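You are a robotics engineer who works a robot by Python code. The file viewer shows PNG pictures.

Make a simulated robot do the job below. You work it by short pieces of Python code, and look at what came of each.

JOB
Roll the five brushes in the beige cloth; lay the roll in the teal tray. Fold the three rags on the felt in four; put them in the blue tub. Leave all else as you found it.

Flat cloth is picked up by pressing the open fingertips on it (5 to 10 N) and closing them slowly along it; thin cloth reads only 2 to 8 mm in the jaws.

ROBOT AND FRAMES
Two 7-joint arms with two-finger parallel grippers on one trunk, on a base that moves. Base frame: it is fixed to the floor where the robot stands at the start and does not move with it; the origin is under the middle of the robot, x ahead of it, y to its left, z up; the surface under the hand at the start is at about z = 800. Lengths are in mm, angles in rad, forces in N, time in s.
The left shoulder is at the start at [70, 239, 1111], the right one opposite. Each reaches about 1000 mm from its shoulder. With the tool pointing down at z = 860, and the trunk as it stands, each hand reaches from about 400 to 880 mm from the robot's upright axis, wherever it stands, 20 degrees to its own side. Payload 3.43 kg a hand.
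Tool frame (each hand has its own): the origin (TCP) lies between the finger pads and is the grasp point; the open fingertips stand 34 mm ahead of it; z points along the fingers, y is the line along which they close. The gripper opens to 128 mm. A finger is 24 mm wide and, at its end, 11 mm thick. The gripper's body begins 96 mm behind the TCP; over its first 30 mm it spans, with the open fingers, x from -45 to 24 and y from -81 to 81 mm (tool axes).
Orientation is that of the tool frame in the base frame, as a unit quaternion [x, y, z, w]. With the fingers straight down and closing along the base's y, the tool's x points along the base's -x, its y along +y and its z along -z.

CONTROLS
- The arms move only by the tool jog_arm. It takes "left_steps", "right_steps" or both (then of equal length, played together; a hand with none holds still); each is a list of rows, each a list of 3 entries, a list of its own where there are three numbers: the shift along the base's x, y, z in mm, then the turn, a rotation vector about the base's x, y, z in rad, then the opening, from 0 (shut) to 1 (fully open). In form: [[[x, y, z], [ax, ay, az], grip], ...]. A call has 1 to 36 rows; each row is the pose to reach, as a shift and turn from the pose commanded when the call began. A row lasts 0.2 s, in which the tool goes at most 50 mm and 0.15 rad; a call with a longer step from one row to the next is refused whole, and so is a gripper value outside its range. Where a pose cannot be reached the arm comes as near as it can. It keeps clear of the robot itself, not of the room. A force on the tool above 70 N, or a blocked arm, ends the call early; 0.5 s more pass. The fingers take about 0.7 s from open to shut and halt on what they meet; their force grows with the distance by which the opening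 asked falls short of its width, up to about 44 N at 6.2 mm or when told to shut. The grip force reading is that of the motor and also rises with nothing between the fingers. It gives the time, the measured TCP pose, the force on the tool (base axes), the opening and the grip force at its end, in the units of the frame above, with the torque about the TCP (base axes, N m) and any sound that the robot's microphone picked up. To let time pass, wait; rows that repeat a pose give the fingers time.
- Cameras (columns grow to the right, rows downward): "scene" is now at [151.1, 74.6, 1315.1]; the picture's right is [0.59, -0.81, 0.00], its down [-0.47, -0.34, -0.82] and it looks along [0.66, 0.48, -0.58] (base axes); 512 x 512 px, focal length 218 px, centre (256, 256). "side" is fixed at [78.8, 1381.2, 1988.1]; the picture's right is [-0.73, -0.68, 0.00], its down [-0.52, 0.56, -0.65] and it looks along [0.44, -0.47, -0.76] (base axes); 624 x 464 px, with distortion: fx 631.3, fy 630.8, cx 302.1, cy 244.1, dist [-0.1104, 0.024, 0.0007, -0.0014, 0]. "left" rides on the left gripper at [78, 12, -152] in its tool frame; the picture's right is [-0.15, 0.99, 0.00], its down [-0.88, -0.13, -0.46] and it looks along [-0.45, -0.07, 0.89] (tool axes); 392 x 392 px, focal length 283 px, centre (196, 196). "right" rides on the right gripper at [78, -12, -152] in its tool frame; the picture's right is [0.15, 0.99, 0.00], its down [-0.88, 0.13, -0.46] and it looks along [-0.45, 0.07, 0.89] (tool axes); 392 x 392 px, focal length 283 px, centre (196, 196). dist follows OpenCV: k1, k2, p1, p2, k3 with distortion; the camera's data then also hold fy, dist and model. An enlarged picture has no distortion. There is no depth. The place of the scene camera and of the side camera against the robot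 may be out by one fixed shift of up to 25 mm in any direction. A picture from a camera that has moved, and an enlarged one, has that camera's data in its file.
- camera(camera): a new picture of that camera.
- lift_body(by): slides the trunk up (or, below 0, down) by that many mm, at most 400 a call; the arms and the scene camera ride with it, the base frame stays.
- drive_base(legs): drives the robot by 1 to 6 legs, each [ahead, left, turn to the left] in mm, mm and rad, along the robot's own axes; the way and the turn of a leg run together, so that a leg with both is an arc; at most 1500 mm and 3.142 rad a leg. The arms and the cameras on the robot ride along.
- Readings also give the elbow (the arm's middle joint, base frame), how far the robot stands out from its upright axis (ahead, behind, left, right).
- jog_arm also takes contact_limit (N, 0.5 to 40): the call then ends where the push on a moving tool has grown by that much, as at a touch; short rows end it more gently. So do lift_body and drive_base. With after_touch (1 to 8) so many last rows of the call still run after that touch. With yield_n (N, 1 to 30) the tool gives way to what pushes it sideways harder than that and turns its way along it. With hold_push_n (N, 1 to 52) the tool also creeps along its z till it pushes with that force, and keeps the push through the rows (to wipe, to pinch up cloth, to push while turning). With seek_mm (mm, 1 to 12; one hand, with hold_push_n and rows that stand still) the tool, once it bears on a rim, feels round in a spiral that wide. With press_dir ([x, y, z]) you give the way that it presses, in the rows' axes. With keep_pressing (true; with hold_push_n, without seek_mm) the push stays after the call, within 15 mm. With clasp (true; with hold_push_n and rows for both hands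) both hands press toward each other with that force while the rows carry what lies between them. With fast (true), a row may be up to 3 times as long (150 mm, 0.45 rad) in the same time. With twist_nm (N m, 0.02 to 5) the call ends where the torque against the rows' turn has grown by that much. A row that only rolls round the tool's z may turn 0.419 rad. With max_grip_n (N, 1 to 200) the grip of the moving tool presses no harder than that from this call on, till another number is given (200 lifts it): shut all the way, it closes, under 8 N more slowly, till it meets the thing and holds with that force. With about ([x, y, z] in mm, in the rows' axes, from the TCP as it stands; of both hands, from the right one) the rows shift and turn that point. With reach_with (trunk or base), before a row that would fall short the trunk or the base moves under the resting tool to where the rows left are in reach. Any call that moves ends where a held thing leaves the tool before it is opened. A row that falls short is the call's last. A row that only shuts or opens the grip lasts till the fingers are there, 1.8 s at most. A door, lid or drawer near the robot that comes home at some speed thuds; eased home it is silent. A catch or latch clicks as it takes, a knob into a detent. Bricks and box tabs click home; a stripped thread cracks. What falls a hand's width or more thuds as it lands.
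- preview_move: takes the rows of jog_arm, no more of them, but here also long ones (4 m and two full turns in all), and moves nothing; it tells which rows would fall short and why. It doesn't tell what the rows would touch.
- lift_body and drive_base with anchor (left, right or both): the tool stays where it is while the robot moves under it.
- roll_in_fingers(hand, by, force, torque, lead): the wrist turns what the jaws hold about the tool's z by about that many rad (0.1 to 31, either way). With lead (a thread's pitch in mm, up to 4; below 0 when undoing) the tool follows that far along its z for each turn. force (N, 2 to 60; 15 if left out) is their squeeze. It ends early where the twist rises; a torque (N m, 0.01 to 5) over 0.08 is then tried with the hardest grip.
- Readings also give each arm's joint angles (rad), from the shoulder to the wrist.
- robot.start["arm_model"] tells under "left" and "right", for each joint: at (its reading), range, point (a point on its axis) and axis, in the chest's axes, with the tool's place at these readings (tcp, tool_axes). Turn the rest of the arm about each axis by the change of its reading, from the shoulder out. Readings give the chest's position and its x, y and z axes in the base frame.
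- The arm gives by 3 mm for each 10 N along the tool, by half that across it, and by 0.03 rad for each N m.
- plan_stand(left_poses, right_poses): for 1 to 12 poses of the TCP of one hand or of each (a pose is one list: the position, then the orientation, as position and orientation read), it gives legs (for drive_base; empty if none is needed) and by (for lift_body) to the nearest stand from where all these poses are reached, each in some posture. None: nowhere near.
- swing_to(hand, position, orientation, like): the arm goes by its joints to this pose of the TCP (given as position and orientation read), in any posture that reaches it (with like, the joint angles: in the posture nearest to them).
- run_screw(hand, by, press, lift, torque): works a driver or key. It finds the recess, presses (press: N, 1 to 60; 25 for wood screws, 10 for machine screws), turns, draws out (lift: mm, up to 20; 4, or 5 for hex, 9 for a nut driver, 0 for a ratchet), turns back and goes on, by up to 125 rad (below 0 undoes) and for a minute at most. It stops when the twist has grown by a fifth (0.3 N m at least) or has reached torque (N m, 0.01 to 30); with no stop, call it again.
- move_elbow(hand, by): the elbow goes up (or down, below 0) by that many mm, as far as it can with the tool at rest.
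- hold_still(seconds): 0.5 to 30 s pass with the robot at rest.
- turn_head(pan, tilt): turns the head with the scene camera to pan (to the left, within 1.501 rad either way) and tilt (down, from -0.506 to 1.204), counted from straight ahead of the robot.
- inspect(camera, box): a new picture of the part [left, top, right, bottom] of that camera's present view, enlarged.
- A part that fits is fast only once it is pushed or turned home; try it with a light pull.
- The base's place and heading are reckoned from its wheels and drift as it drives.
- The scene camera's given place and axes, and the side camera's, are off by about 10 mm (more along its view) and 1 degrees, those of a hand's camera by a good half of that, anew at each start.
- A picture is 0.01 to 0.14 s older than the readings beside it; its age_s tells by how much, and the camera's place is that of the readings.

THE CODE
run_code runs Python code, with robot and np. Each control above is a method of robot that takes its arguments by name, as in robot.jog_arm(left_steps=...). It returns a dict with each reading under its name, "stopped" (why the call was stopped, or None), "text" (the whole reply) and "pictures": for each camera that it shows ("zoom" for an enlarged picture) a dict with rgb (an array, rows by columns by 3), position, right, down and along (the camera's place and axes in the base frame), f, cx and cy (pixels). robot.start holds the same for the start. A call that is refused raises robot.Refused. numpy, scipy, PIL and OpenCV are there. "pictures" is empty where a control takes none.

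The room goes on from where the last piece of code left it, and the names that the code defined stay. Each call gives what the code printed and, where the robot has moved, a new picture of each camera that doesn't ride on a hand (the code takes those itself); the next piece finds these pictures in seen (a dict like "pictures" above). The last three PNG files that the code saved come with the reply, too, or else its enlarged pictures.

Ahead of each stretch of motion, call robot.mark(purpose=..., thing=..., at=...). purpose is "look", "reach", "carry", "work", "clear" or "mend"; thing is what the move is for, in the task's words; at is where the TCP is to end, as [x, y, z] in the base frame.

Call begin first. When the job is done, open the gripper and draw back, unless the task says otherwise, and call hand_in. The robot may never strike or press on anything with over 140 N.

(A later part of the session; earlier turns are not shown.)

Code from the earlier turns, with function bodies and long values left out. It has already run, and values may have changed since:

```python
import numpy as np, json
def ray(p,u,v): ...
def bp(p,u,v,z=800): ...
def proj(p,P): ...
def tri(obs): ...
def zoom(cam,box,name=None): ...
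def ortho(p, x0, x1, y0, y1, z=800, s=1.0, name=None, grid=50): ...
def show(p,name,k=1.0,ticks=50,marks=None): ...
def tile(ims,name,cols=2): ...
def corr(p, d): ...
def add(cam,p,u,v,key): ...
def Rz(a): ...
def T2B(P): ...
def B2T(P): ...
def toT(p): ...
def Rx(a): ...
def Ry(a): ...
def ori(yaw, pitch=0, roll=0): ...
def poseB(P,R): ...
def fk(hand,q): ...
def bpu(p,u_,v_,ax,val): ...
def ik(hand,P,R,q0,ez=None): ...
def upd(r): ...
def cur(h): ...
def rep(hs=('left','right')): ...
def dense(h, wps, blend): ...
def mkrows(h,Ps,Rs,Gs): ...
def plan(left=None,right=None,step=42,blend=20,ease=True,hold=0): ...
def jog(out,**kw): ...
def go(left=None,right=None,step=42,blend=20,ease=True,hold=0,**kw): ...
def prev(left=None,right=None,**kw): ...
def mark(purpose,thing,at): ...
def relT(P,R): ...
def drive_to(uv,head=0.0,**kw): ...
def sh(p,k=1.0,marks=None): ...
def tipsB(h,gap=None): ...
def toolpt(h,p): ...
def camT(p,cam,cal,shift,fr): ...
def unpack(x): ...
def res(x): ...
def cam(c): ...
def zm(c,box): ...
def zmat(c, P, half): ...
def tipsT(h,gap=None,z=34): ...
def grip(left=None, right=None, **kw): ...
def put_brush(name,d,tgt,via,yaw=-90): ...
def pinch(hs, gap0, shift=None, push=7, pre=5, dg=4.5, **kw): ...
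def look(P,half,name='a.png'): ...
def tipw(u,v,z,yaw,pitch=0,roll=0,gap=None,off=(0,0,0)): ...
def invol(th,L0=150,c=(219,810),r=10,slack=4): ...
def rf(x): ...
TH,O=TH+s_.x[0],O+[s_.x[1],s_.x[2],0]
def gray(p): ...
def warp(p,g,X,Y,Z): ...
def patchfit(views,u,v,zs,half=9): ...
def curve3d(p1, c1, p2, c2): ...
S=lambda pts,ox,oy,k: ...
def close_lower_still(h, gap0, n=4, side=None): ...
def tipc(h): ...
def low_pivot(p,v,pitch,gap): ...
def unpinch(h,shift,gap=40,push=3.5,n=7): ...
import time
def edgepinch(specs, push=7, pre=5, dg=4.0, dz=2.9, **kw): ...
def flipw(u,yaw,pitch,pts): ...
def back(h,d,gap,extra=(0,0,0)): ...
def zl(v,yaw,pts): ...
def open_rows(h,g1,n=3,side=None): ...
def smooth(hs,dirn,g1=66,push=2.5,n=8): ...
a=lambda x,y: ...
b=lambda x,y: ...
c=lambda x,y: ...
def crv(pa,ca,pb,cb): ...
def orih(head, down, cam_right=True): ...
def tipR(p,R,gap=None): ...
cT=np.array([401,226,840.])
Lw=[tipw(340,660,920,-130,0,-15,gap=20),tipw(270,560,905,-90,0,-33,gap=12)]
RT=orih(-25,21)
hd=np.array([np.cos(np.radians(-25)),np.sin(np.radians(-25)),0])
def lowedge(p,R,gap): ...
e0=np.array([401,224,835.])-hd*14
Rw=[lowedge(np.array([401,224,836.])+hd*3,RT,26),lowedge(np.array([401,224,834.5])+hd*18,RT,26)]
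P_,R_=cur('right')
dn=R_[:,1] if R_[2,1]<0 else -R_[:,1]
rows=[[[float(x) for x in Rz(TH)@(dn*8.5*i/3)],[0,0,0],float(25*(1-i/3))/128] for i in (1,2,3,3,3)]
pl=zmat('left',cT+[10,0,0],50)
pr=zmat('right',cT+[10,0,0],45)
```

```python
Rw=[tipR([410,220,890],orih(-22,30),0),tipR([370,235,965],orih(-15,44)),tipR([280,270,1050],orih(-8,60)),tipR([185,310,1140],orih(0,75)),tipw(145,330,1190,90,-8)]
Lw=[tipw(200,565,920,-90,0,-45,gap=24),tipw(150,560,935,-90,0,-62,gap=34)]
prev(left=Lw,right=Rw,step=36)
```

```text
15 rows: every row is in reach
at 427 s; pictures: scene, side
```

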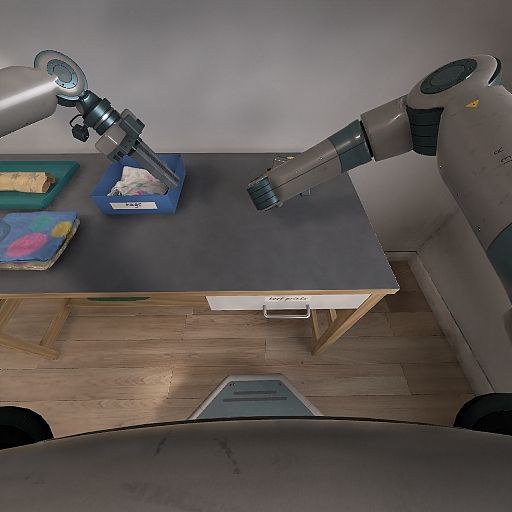

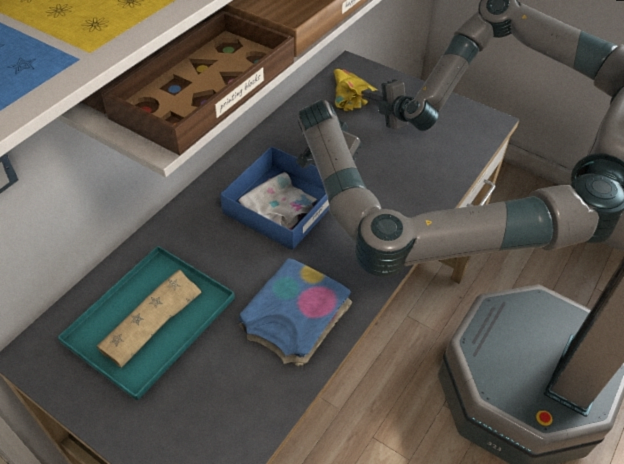

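```python
mark('work','yellow rag',Rw[-1][0])
go(left=Lw,right=Rw,step=32)
rep()
P=[145,340,990]
ps=zmat('scene',P,240);pq=zmat('side',P,230);pl=cam('left');pr=cam('right')
tile([sh(ps,1.5),sh(pq,1.3),sh(pl,2),sh(pr,2)],'a.png',2)
```

```text
left P [150.6 589.7 951.3] x [-0.0, 0.47, -0.88] z [-0.0, -0.88, -0.47] gap 32.7 gf 0.0 F [ 3.5  2.  -0.2] elb [-137.1  979.1 1058. ] q [1.24, 1.21, -1.27, 1.9, 2.42, -1.01, -1.19]
right P [ 140.   329.8 1224.6] x [-0.01, -1.0, -0.0] z [0.14, 0.0, -0.99] gap 1.9 gf 21.9 F [-0.1  0.3 -0.2] elb [   9.5   11.  1383. ] q [2.29, 0.31, -1.58, 1.61, 2.13, -1.7, -0.22]
stopped: None | clock 430.5 | chest z 1107.8
at 431 s; pictures: scene, side, a.png
```

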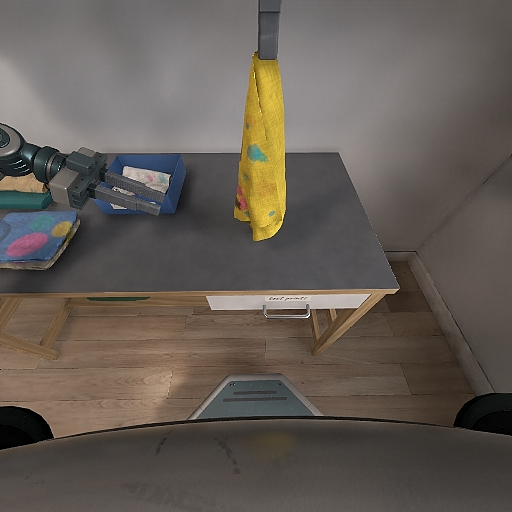

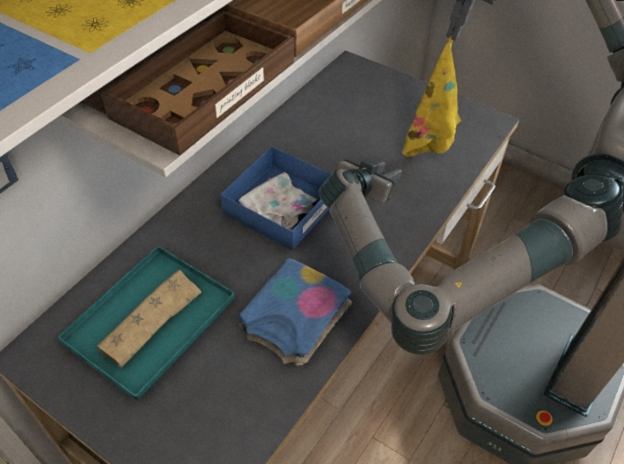

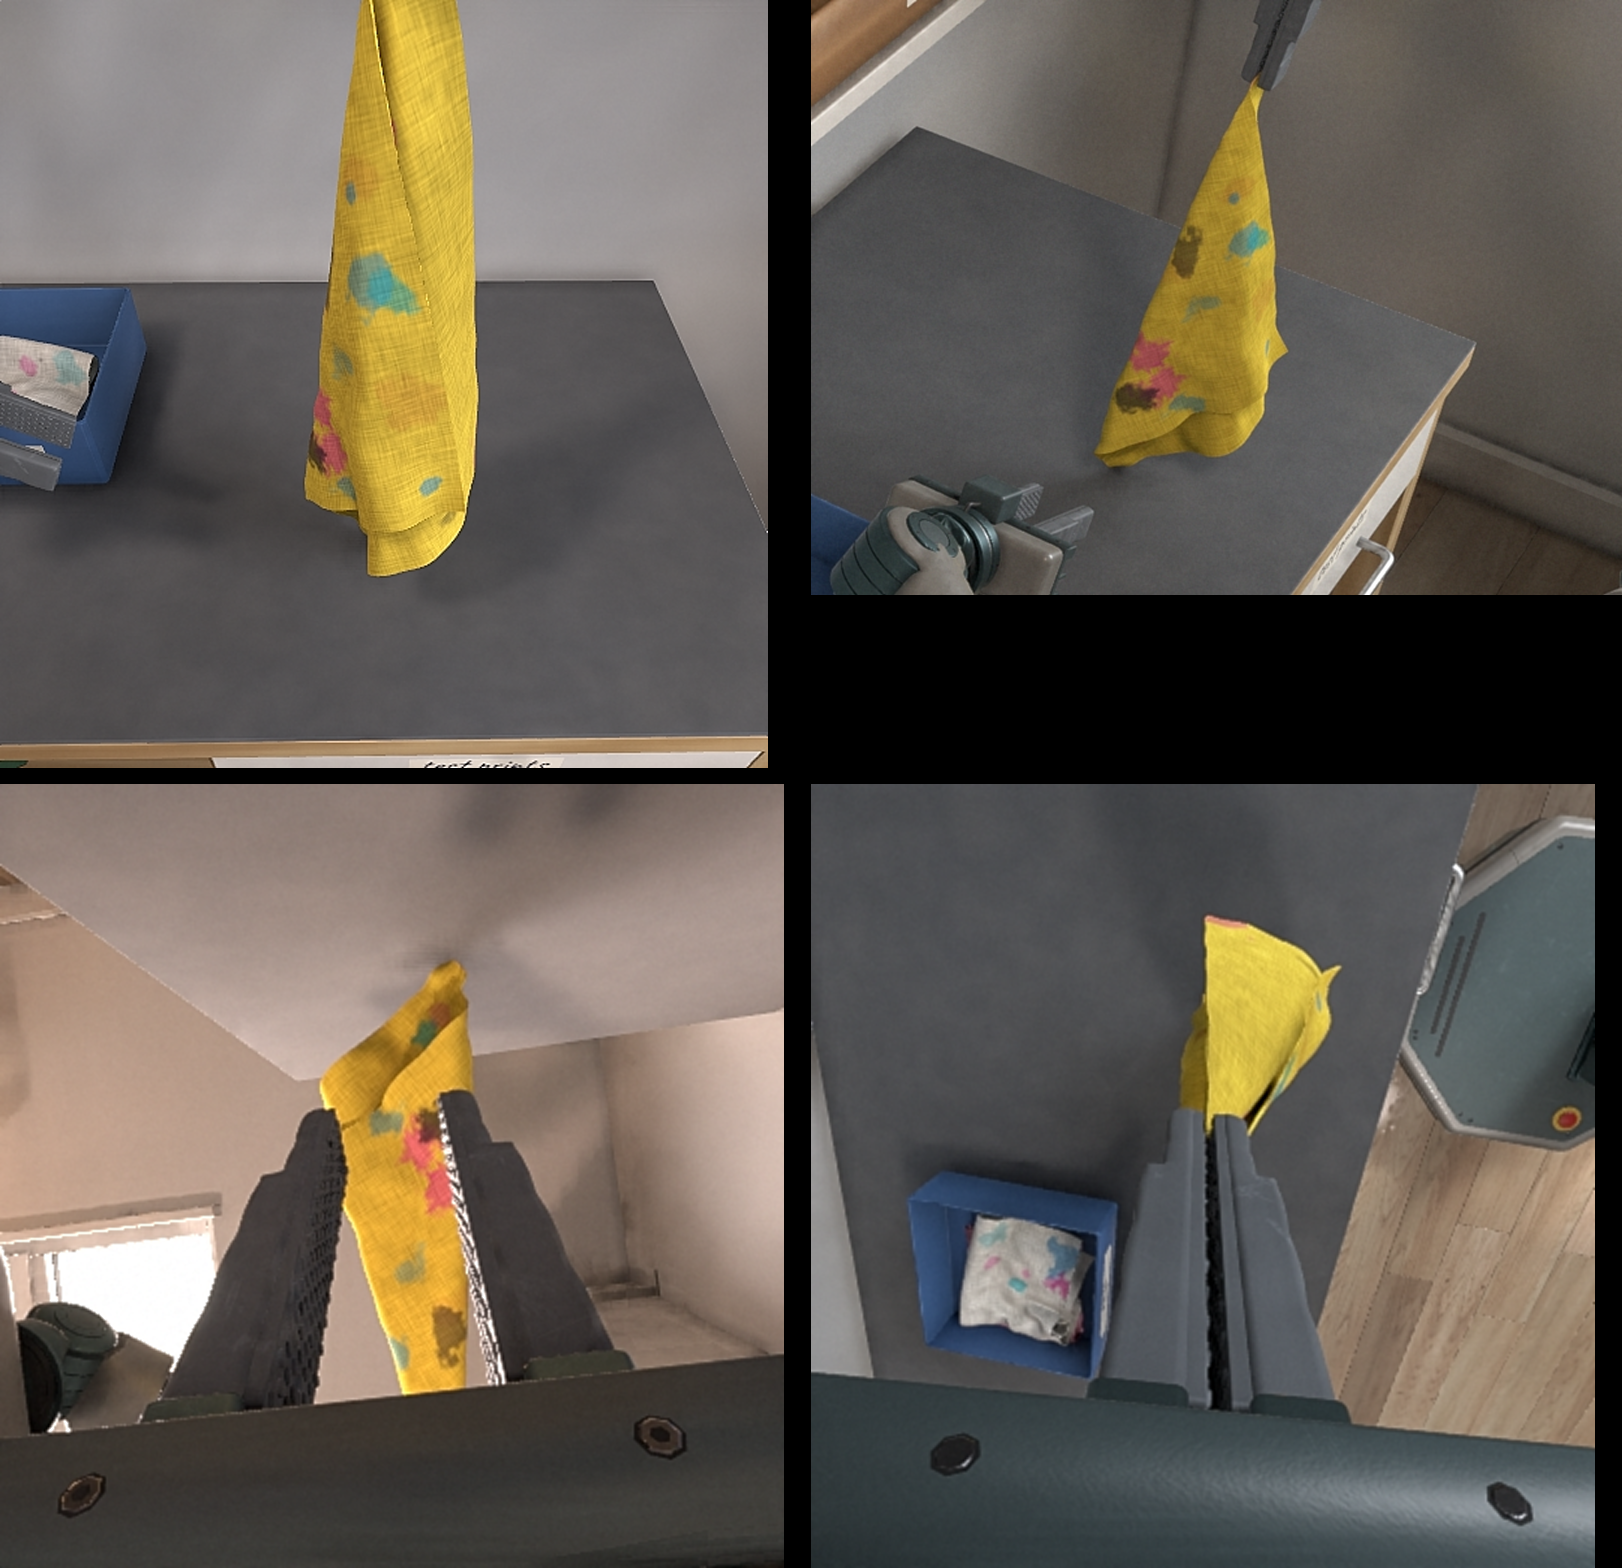

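```python
cF=tri([(pr,(1338-811)/2,(966-784)/2),(ps,460/1.5,510/1.5),(pq,(1287-811)/1.3,350/1.3)]);print('F',cF);cF=cF[0]
cD=tri([(pl,455/2,(962-784)/2),(pq,(1110-811)/1.3,466/1.3)]);print('low',cD);print(tipc('right'))
p1=zmat('right',[130,320,900],100);p2=zmat('scene',[110,330,900],90);p3=zmat('side',[120,330,900],100)
tile([sh(p1,2),sh(p2,1.5),ortho(p1,30,230,230,430,cF[2],3.9,None,20),sh(p3,1.3)],'a.png',2)
```

```text
F (array([ 88.7, 291. , 939.2]), [np.float64(1.7617983465946814), np.float64(2.9789938655190893), np.float64(1.8141388152801265)])
low (array([197.5, 356.7, 805. ]), [np.float64(0.20590330409200008), np.float64(0.20590330409210092)])
[ 144.8  329.9 1190.9]
at 433 s; pictures: a.png
```

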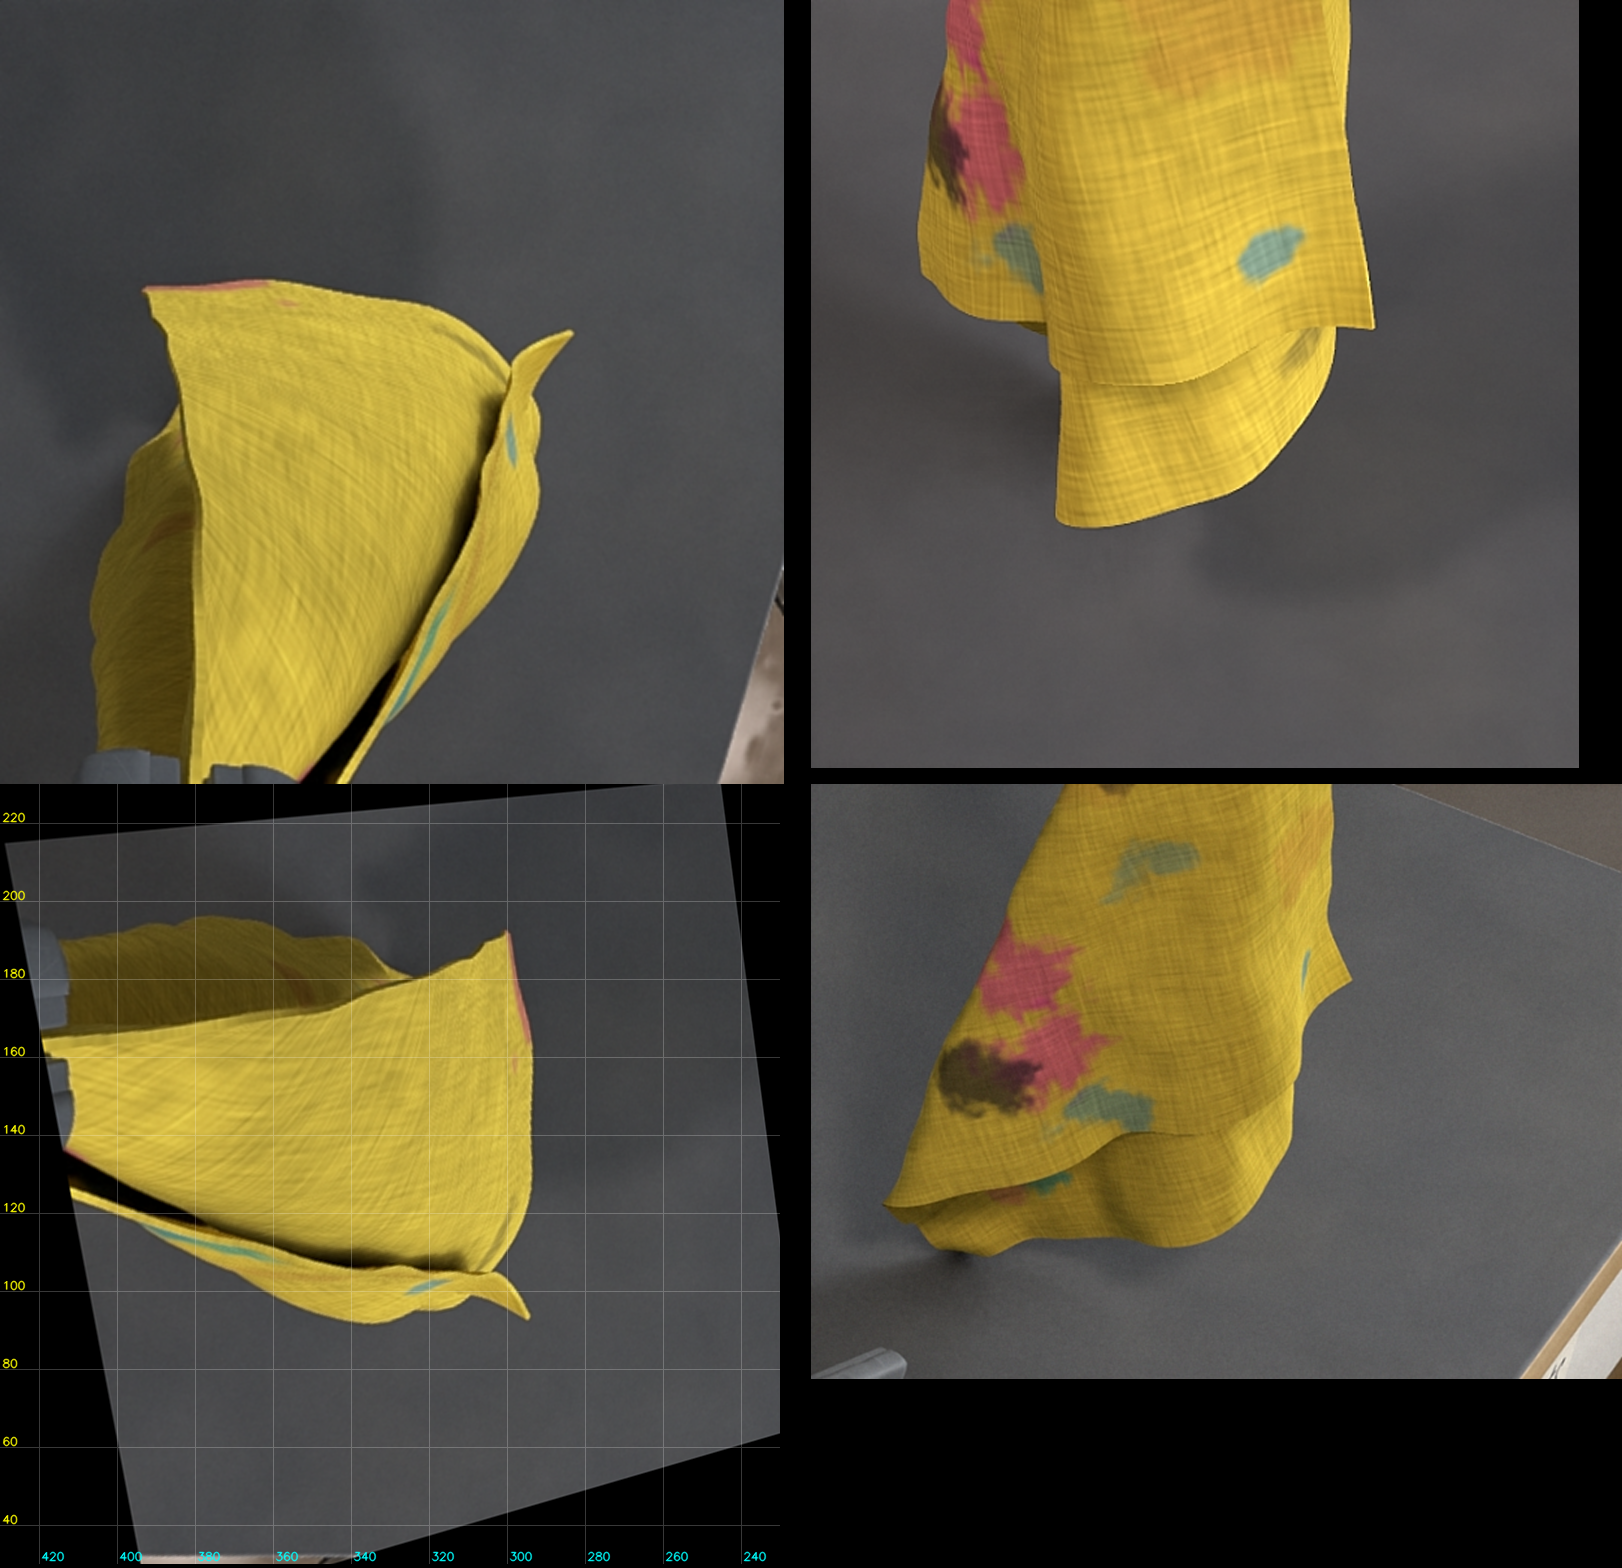

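```python
Rw=[tipw(140,345,1205,20,-6,0,gap=0),tipw(135,360,1205,-45,-4)]
Lw=[tipw(150,520,960,-90,0,-72,gap=24)]
prev(left=Lw,right=Rw,step=40,blend=30)
mark('reach','yellow rag',Lw[-1][0])
go(left=Lw,right=Rw,step=40,blend=30)
rep()
P=[145,400,950]
ps=zmat('scene',P,110);pq=zmat('side',P,110);pl=cam('left');pr=zmat('right',P,110)
tile([sh(ps,1.5),sh(pq,1.3),sh(pl,2),ortho(pr,40,240,290,490,953,3.9,None,20)],'a.png',2)
```

```text
21 rows: every row is in reach
left P [149.7 553.4 970.8] x [0.0, 0.31, -0.95] z [0.0, -0.95, -0.31] gap 23.9 gf 0.1 F [ 3.5  2.2 -0.5] elb [-128.9  973.7 1045. ] q [1.18, 1.18, -1.24, 1.93, 2.56, -0.9, -1.28]
right P [ 132.7  360.  1238.8] x [-0.71, 0.7, -0.05] z [0.07, -0.0, -1.0] gap 1.9 gf 21.8 F [ 0.3 -0.1 -0.5] elb [ -55.6   65.2 1455. ] q [2.55, 0.18, -1.97, 1.49, 2.47, -1.52, 1.89]
stopped: None | clock 438.5 | chest z 1108.6
at 439 s; pictures: scene, side, a.png
```

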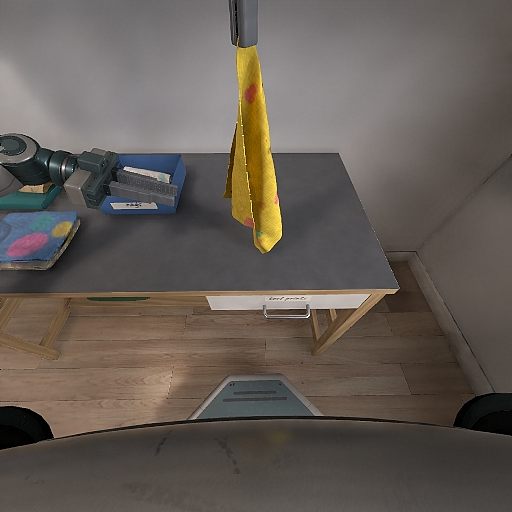

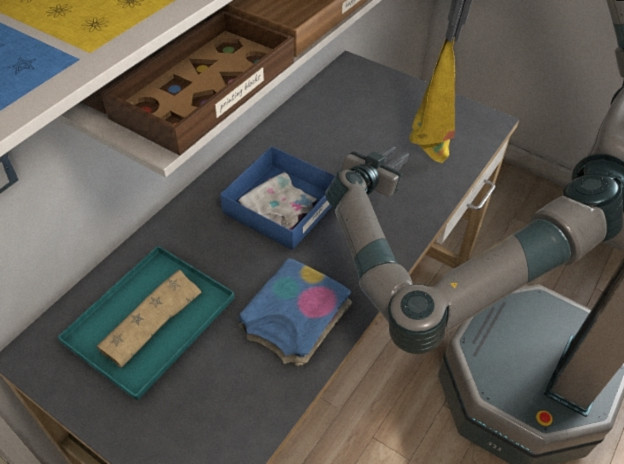

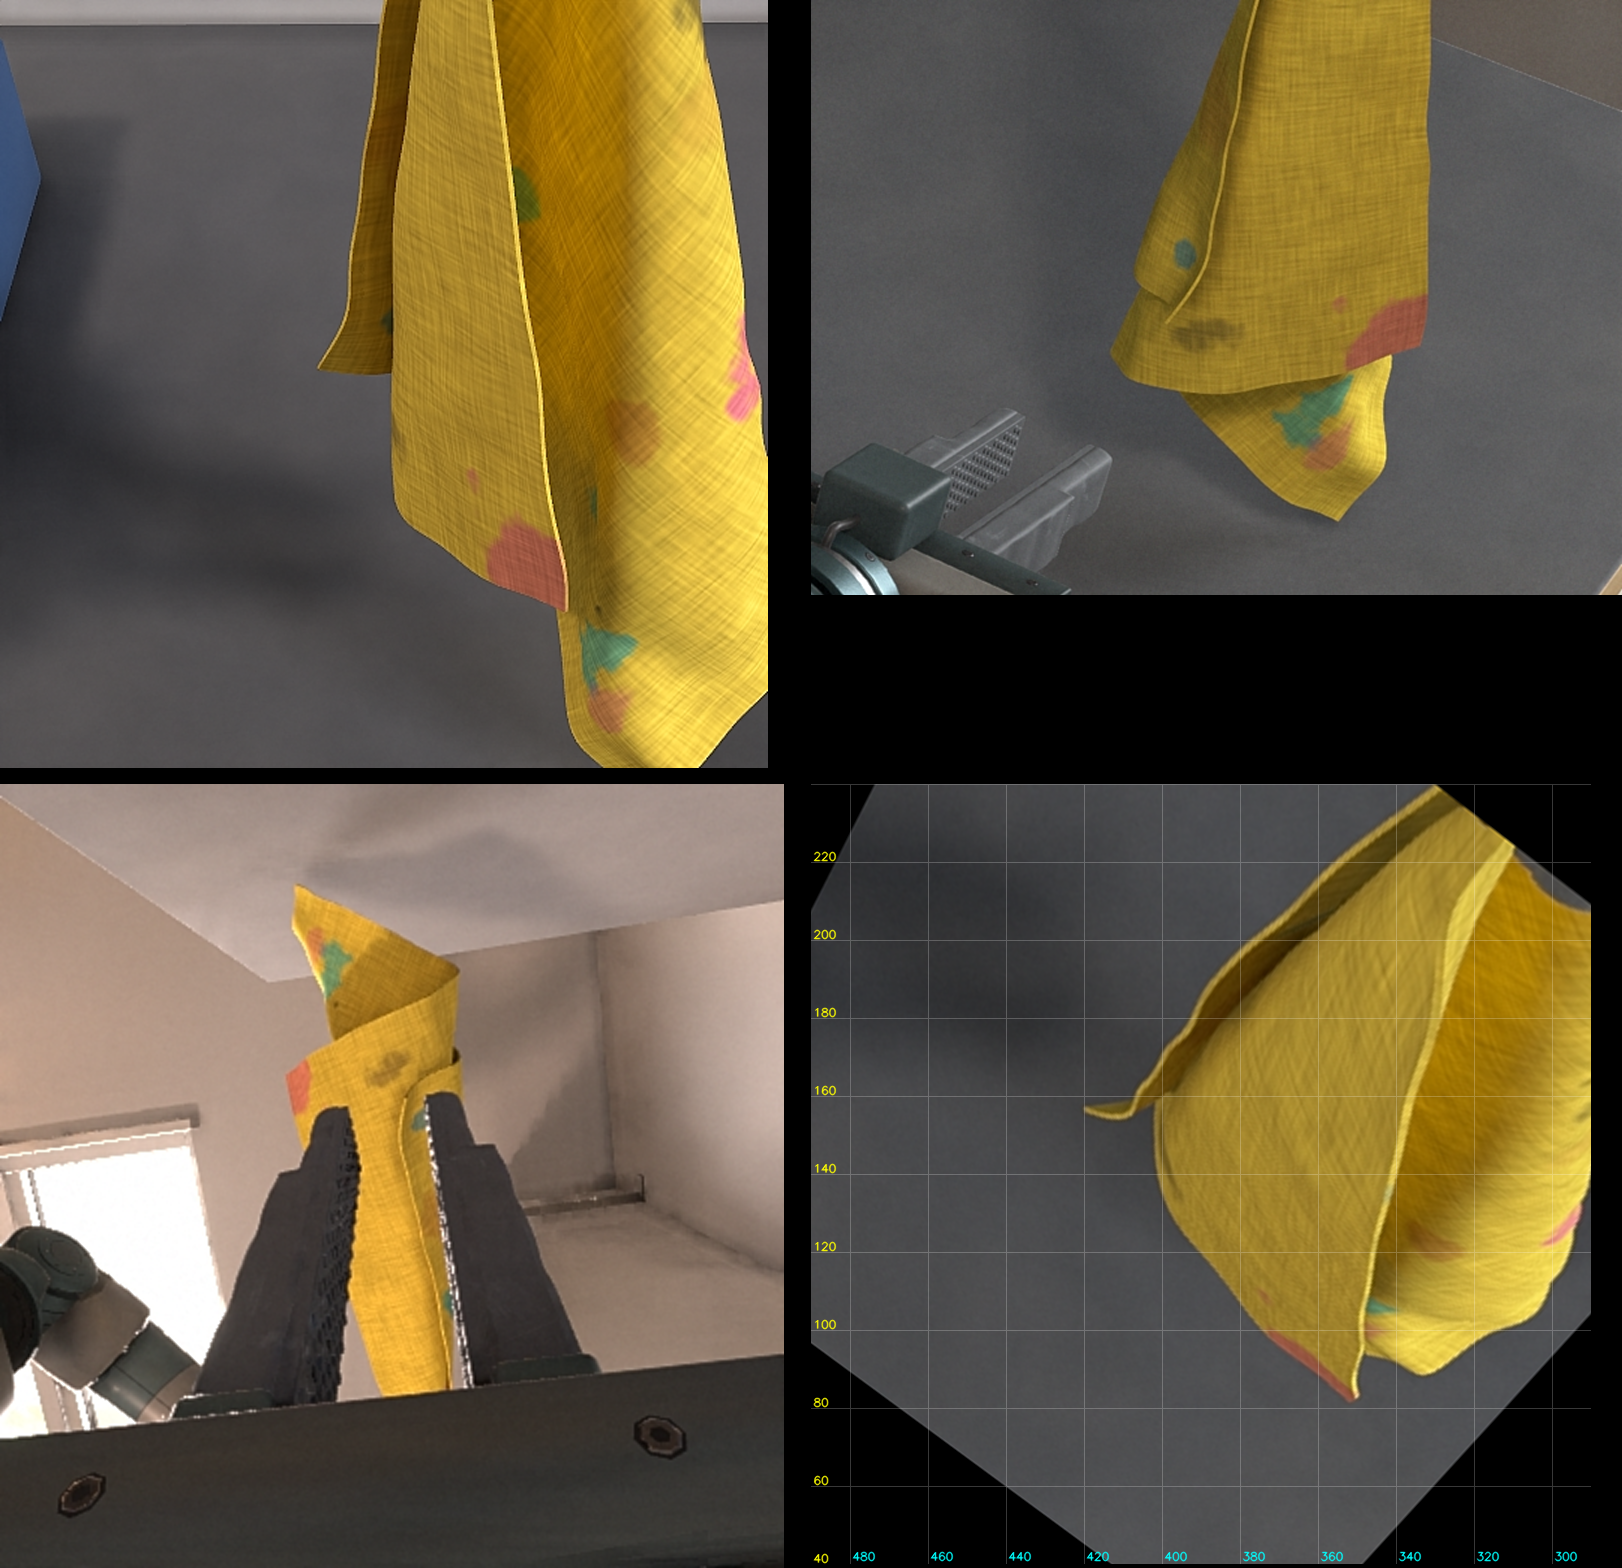

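```python
print(tri([(ps,318/1.5,368/1.5),(pq,(1167-811)/1.3,323/1.3)]))
def tipF():
    p=zmat('scene',[157,420,955],45);im=p['rgb'].astype(int);m=(im[...,0]-im[...,2]>50)
    ys,xs=np.nonzero(m);i=np.argmin(xs);return p,xs[i],ys[i]
for k in range(4):
    p,x,y=tipF();print(np.round(bpu(p,x+.5,y+.5,0,157),1));time.sleep(.5)
pq=zmat('side',[157,420,955],60);pl=zmat('left',[157,420,955],50);pr=zmat('right',[157,420,955],50)
tile([sh(p,1.5),sh(pq,1.3),sh(pl,2),sh(pr,2)],'a.png',2)
```

```text
(array([154.4, 421.1, 950.3]), [np.float64(0.4789396484362798), np.float64(0.478939648436289)])
[157.  420.9 948.9]
[157.  420.9 948.9]
[157.  420.9 948.9]
[157.  420.9 948.9]
at 441 s; pictures: a.png
```

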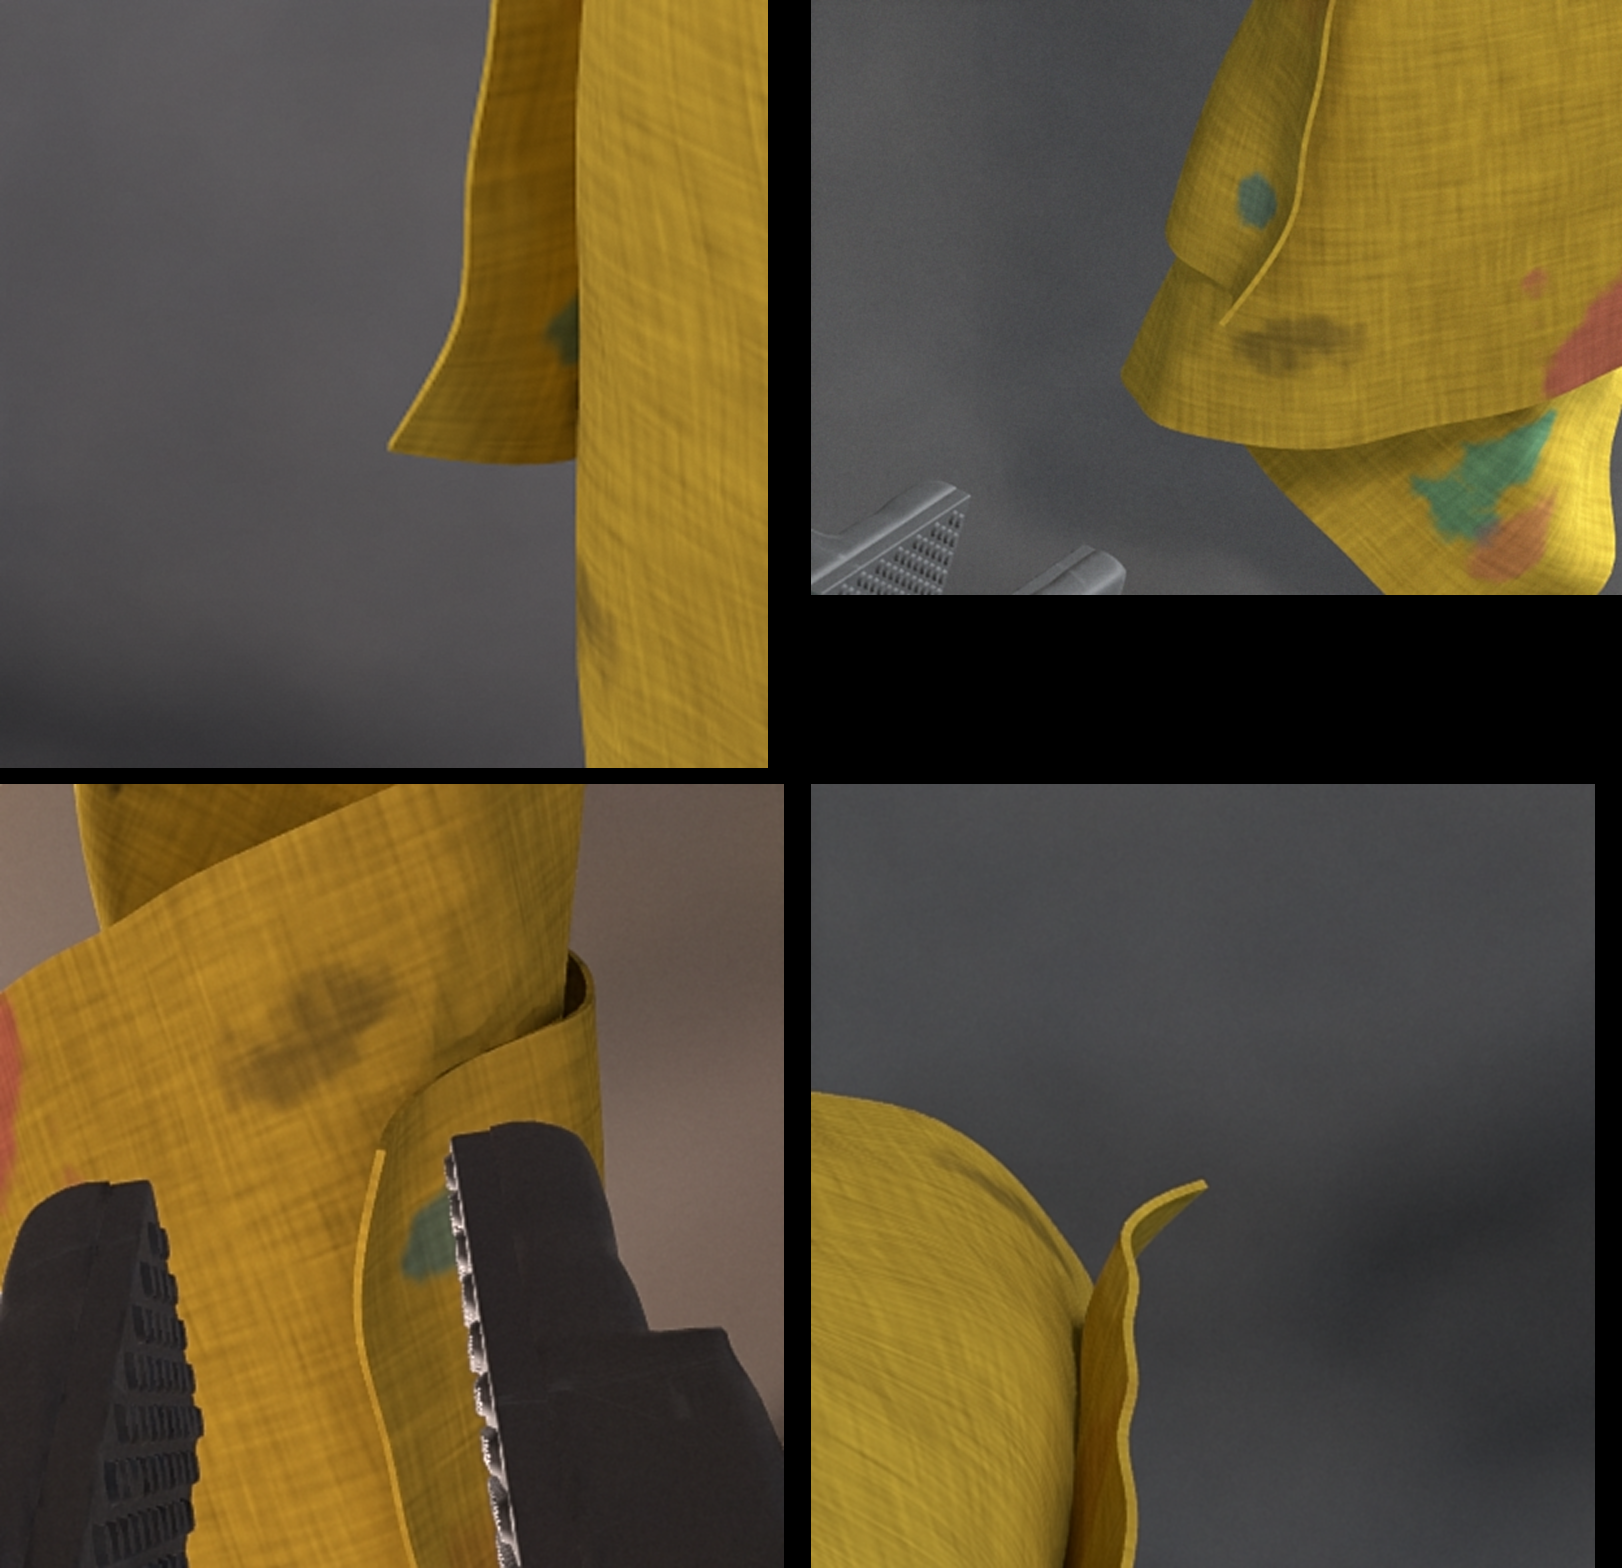

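```python
cF=tri([(p,388/1.5,450/1.5),(pq,(1222-811)/1.3,326/1.3),(pl,381/2,(1151-784)/2),(pr,(1206-811)/2,(1184-784)/2)]);print(cF);cF=cF[0]
Lw=[tipw(cF[0],440,cF[2]+8,-90,0,-74,gap=24),tipw(cF[0],401,cF[2]+3,-90,0,-75)]
mark('reach','yellow rag',Lw[-1][0])
go(left=Lw,step=18)
rep(['left']);print(tipc('left'))
p=zmat('scene',cF,45);pq=zmat('side',cF,60);pl=zmat('left',cF,40);pr=zmat('right',cF,50)
tile([sh(p,1.5),sh(pq,1.3),sh(pl,2),sh(pr,2)],'a.png',2)
```

```text
(array([156.2, 420.3, 950. ]), [np.float64(1.4727588925163033), np.float64(0.4696370635205014), np.float64(0.981996019652807), np.float64(2.060125549677109)])
left P [156.3 433.4 962.2] x [-0.0, 0.26, -0.97] z [-0.0, -0.97, -0.26] gap 23.9 gf 0.1 F [ 4.1  2.6 -0.3] elb [ -55.7  925.3 1022. ] q [1.22, 0.97, -1.33, 2.0, 2.44, -0.64, -1.14]
stopped: None | clock 443.2 | chest z 1107.7
[156.1 400.5 953.4]
at 443 s; pictures: scene, side, a.png
```

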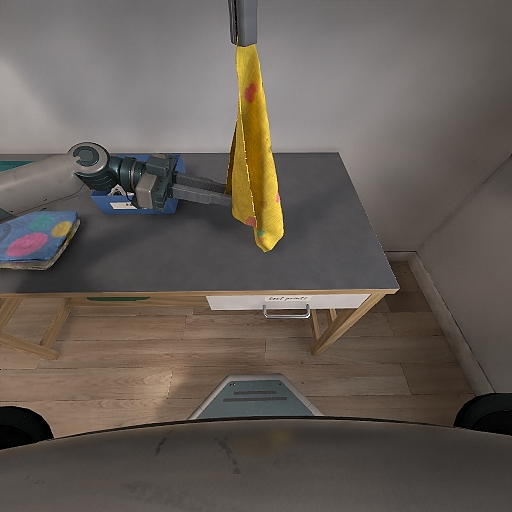

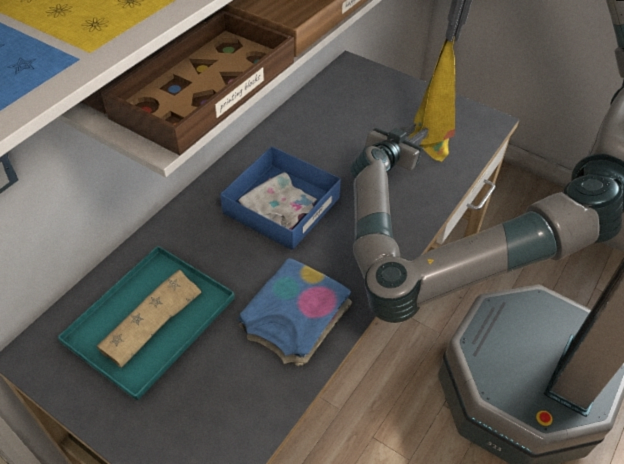

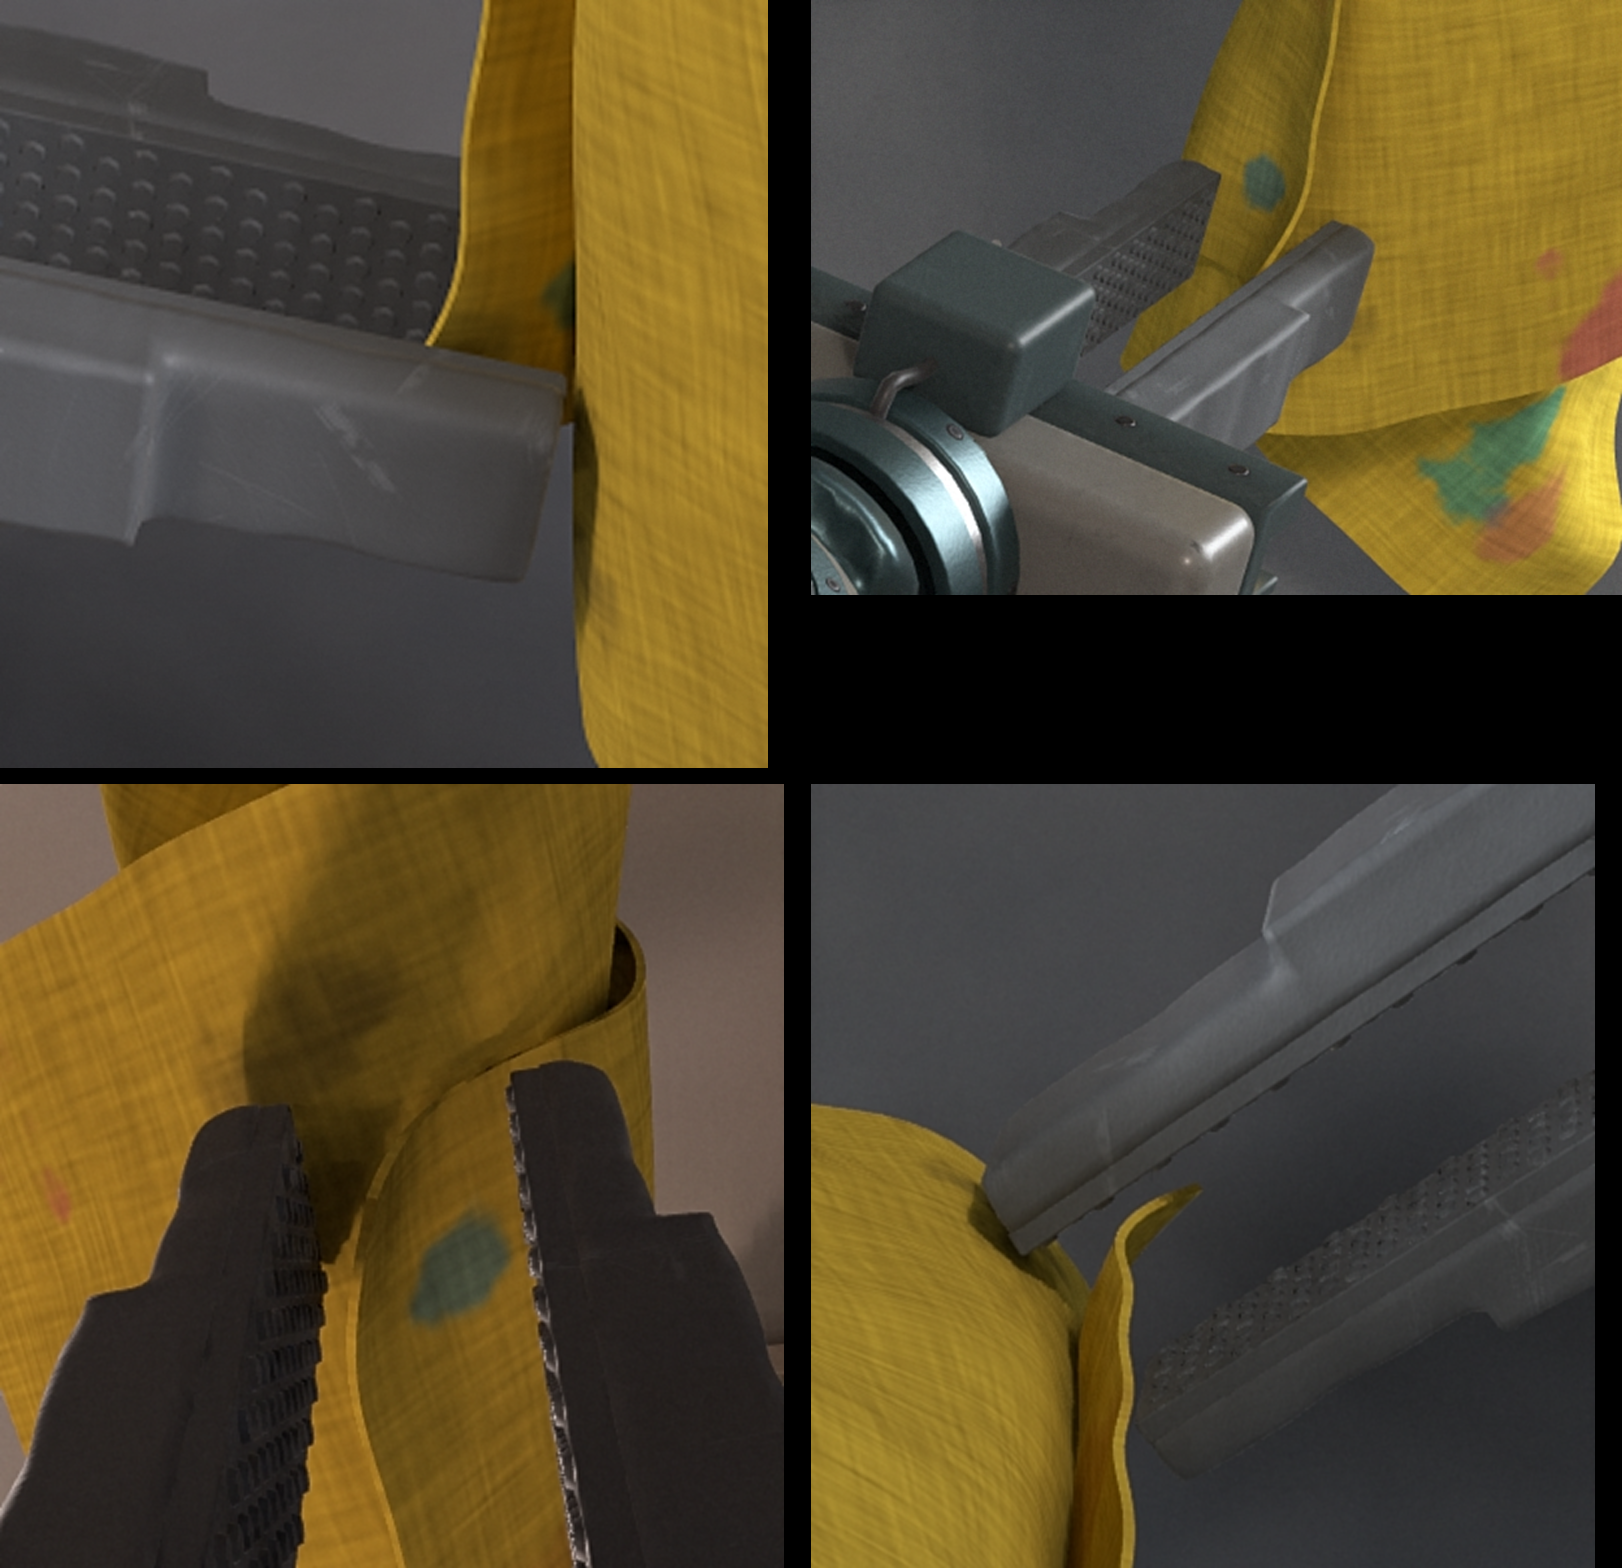

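```python
s=Rz(TH)@np.array([2.,0,0])
mark('work','yellow rag',cur('left')[0])
jog({'left_steps':[[[float(x) for x in s],[0,0,0],g/128] for g in (12,0,0,0)]},max_grip_n=200)
rep(['left'])
p=zmat('scene',cF,45);pl=zmat('left',cF,40);pr=zmat('right',cF,50)
tile([sh(p,1.5),sh(pl,2),sh(pr,2)],'a.png',2)
```

```text
left P [158.6 433.3 962.1] x [-0.0, 0.26, -0.97] z [-0.0, -0.97, -0.26] gap 1.9 gf 44.2 F [ 3.6  2.4 -0.4] elb [ -54.9  924.2 1021. ] q [1.22, 0.96, -1.33, 1.99, 2.44, -0.65, -1.14]
stopped: None | clock 444.0 | chest z 1107.7
at 444 s; pictures: scene, side, a.png
```

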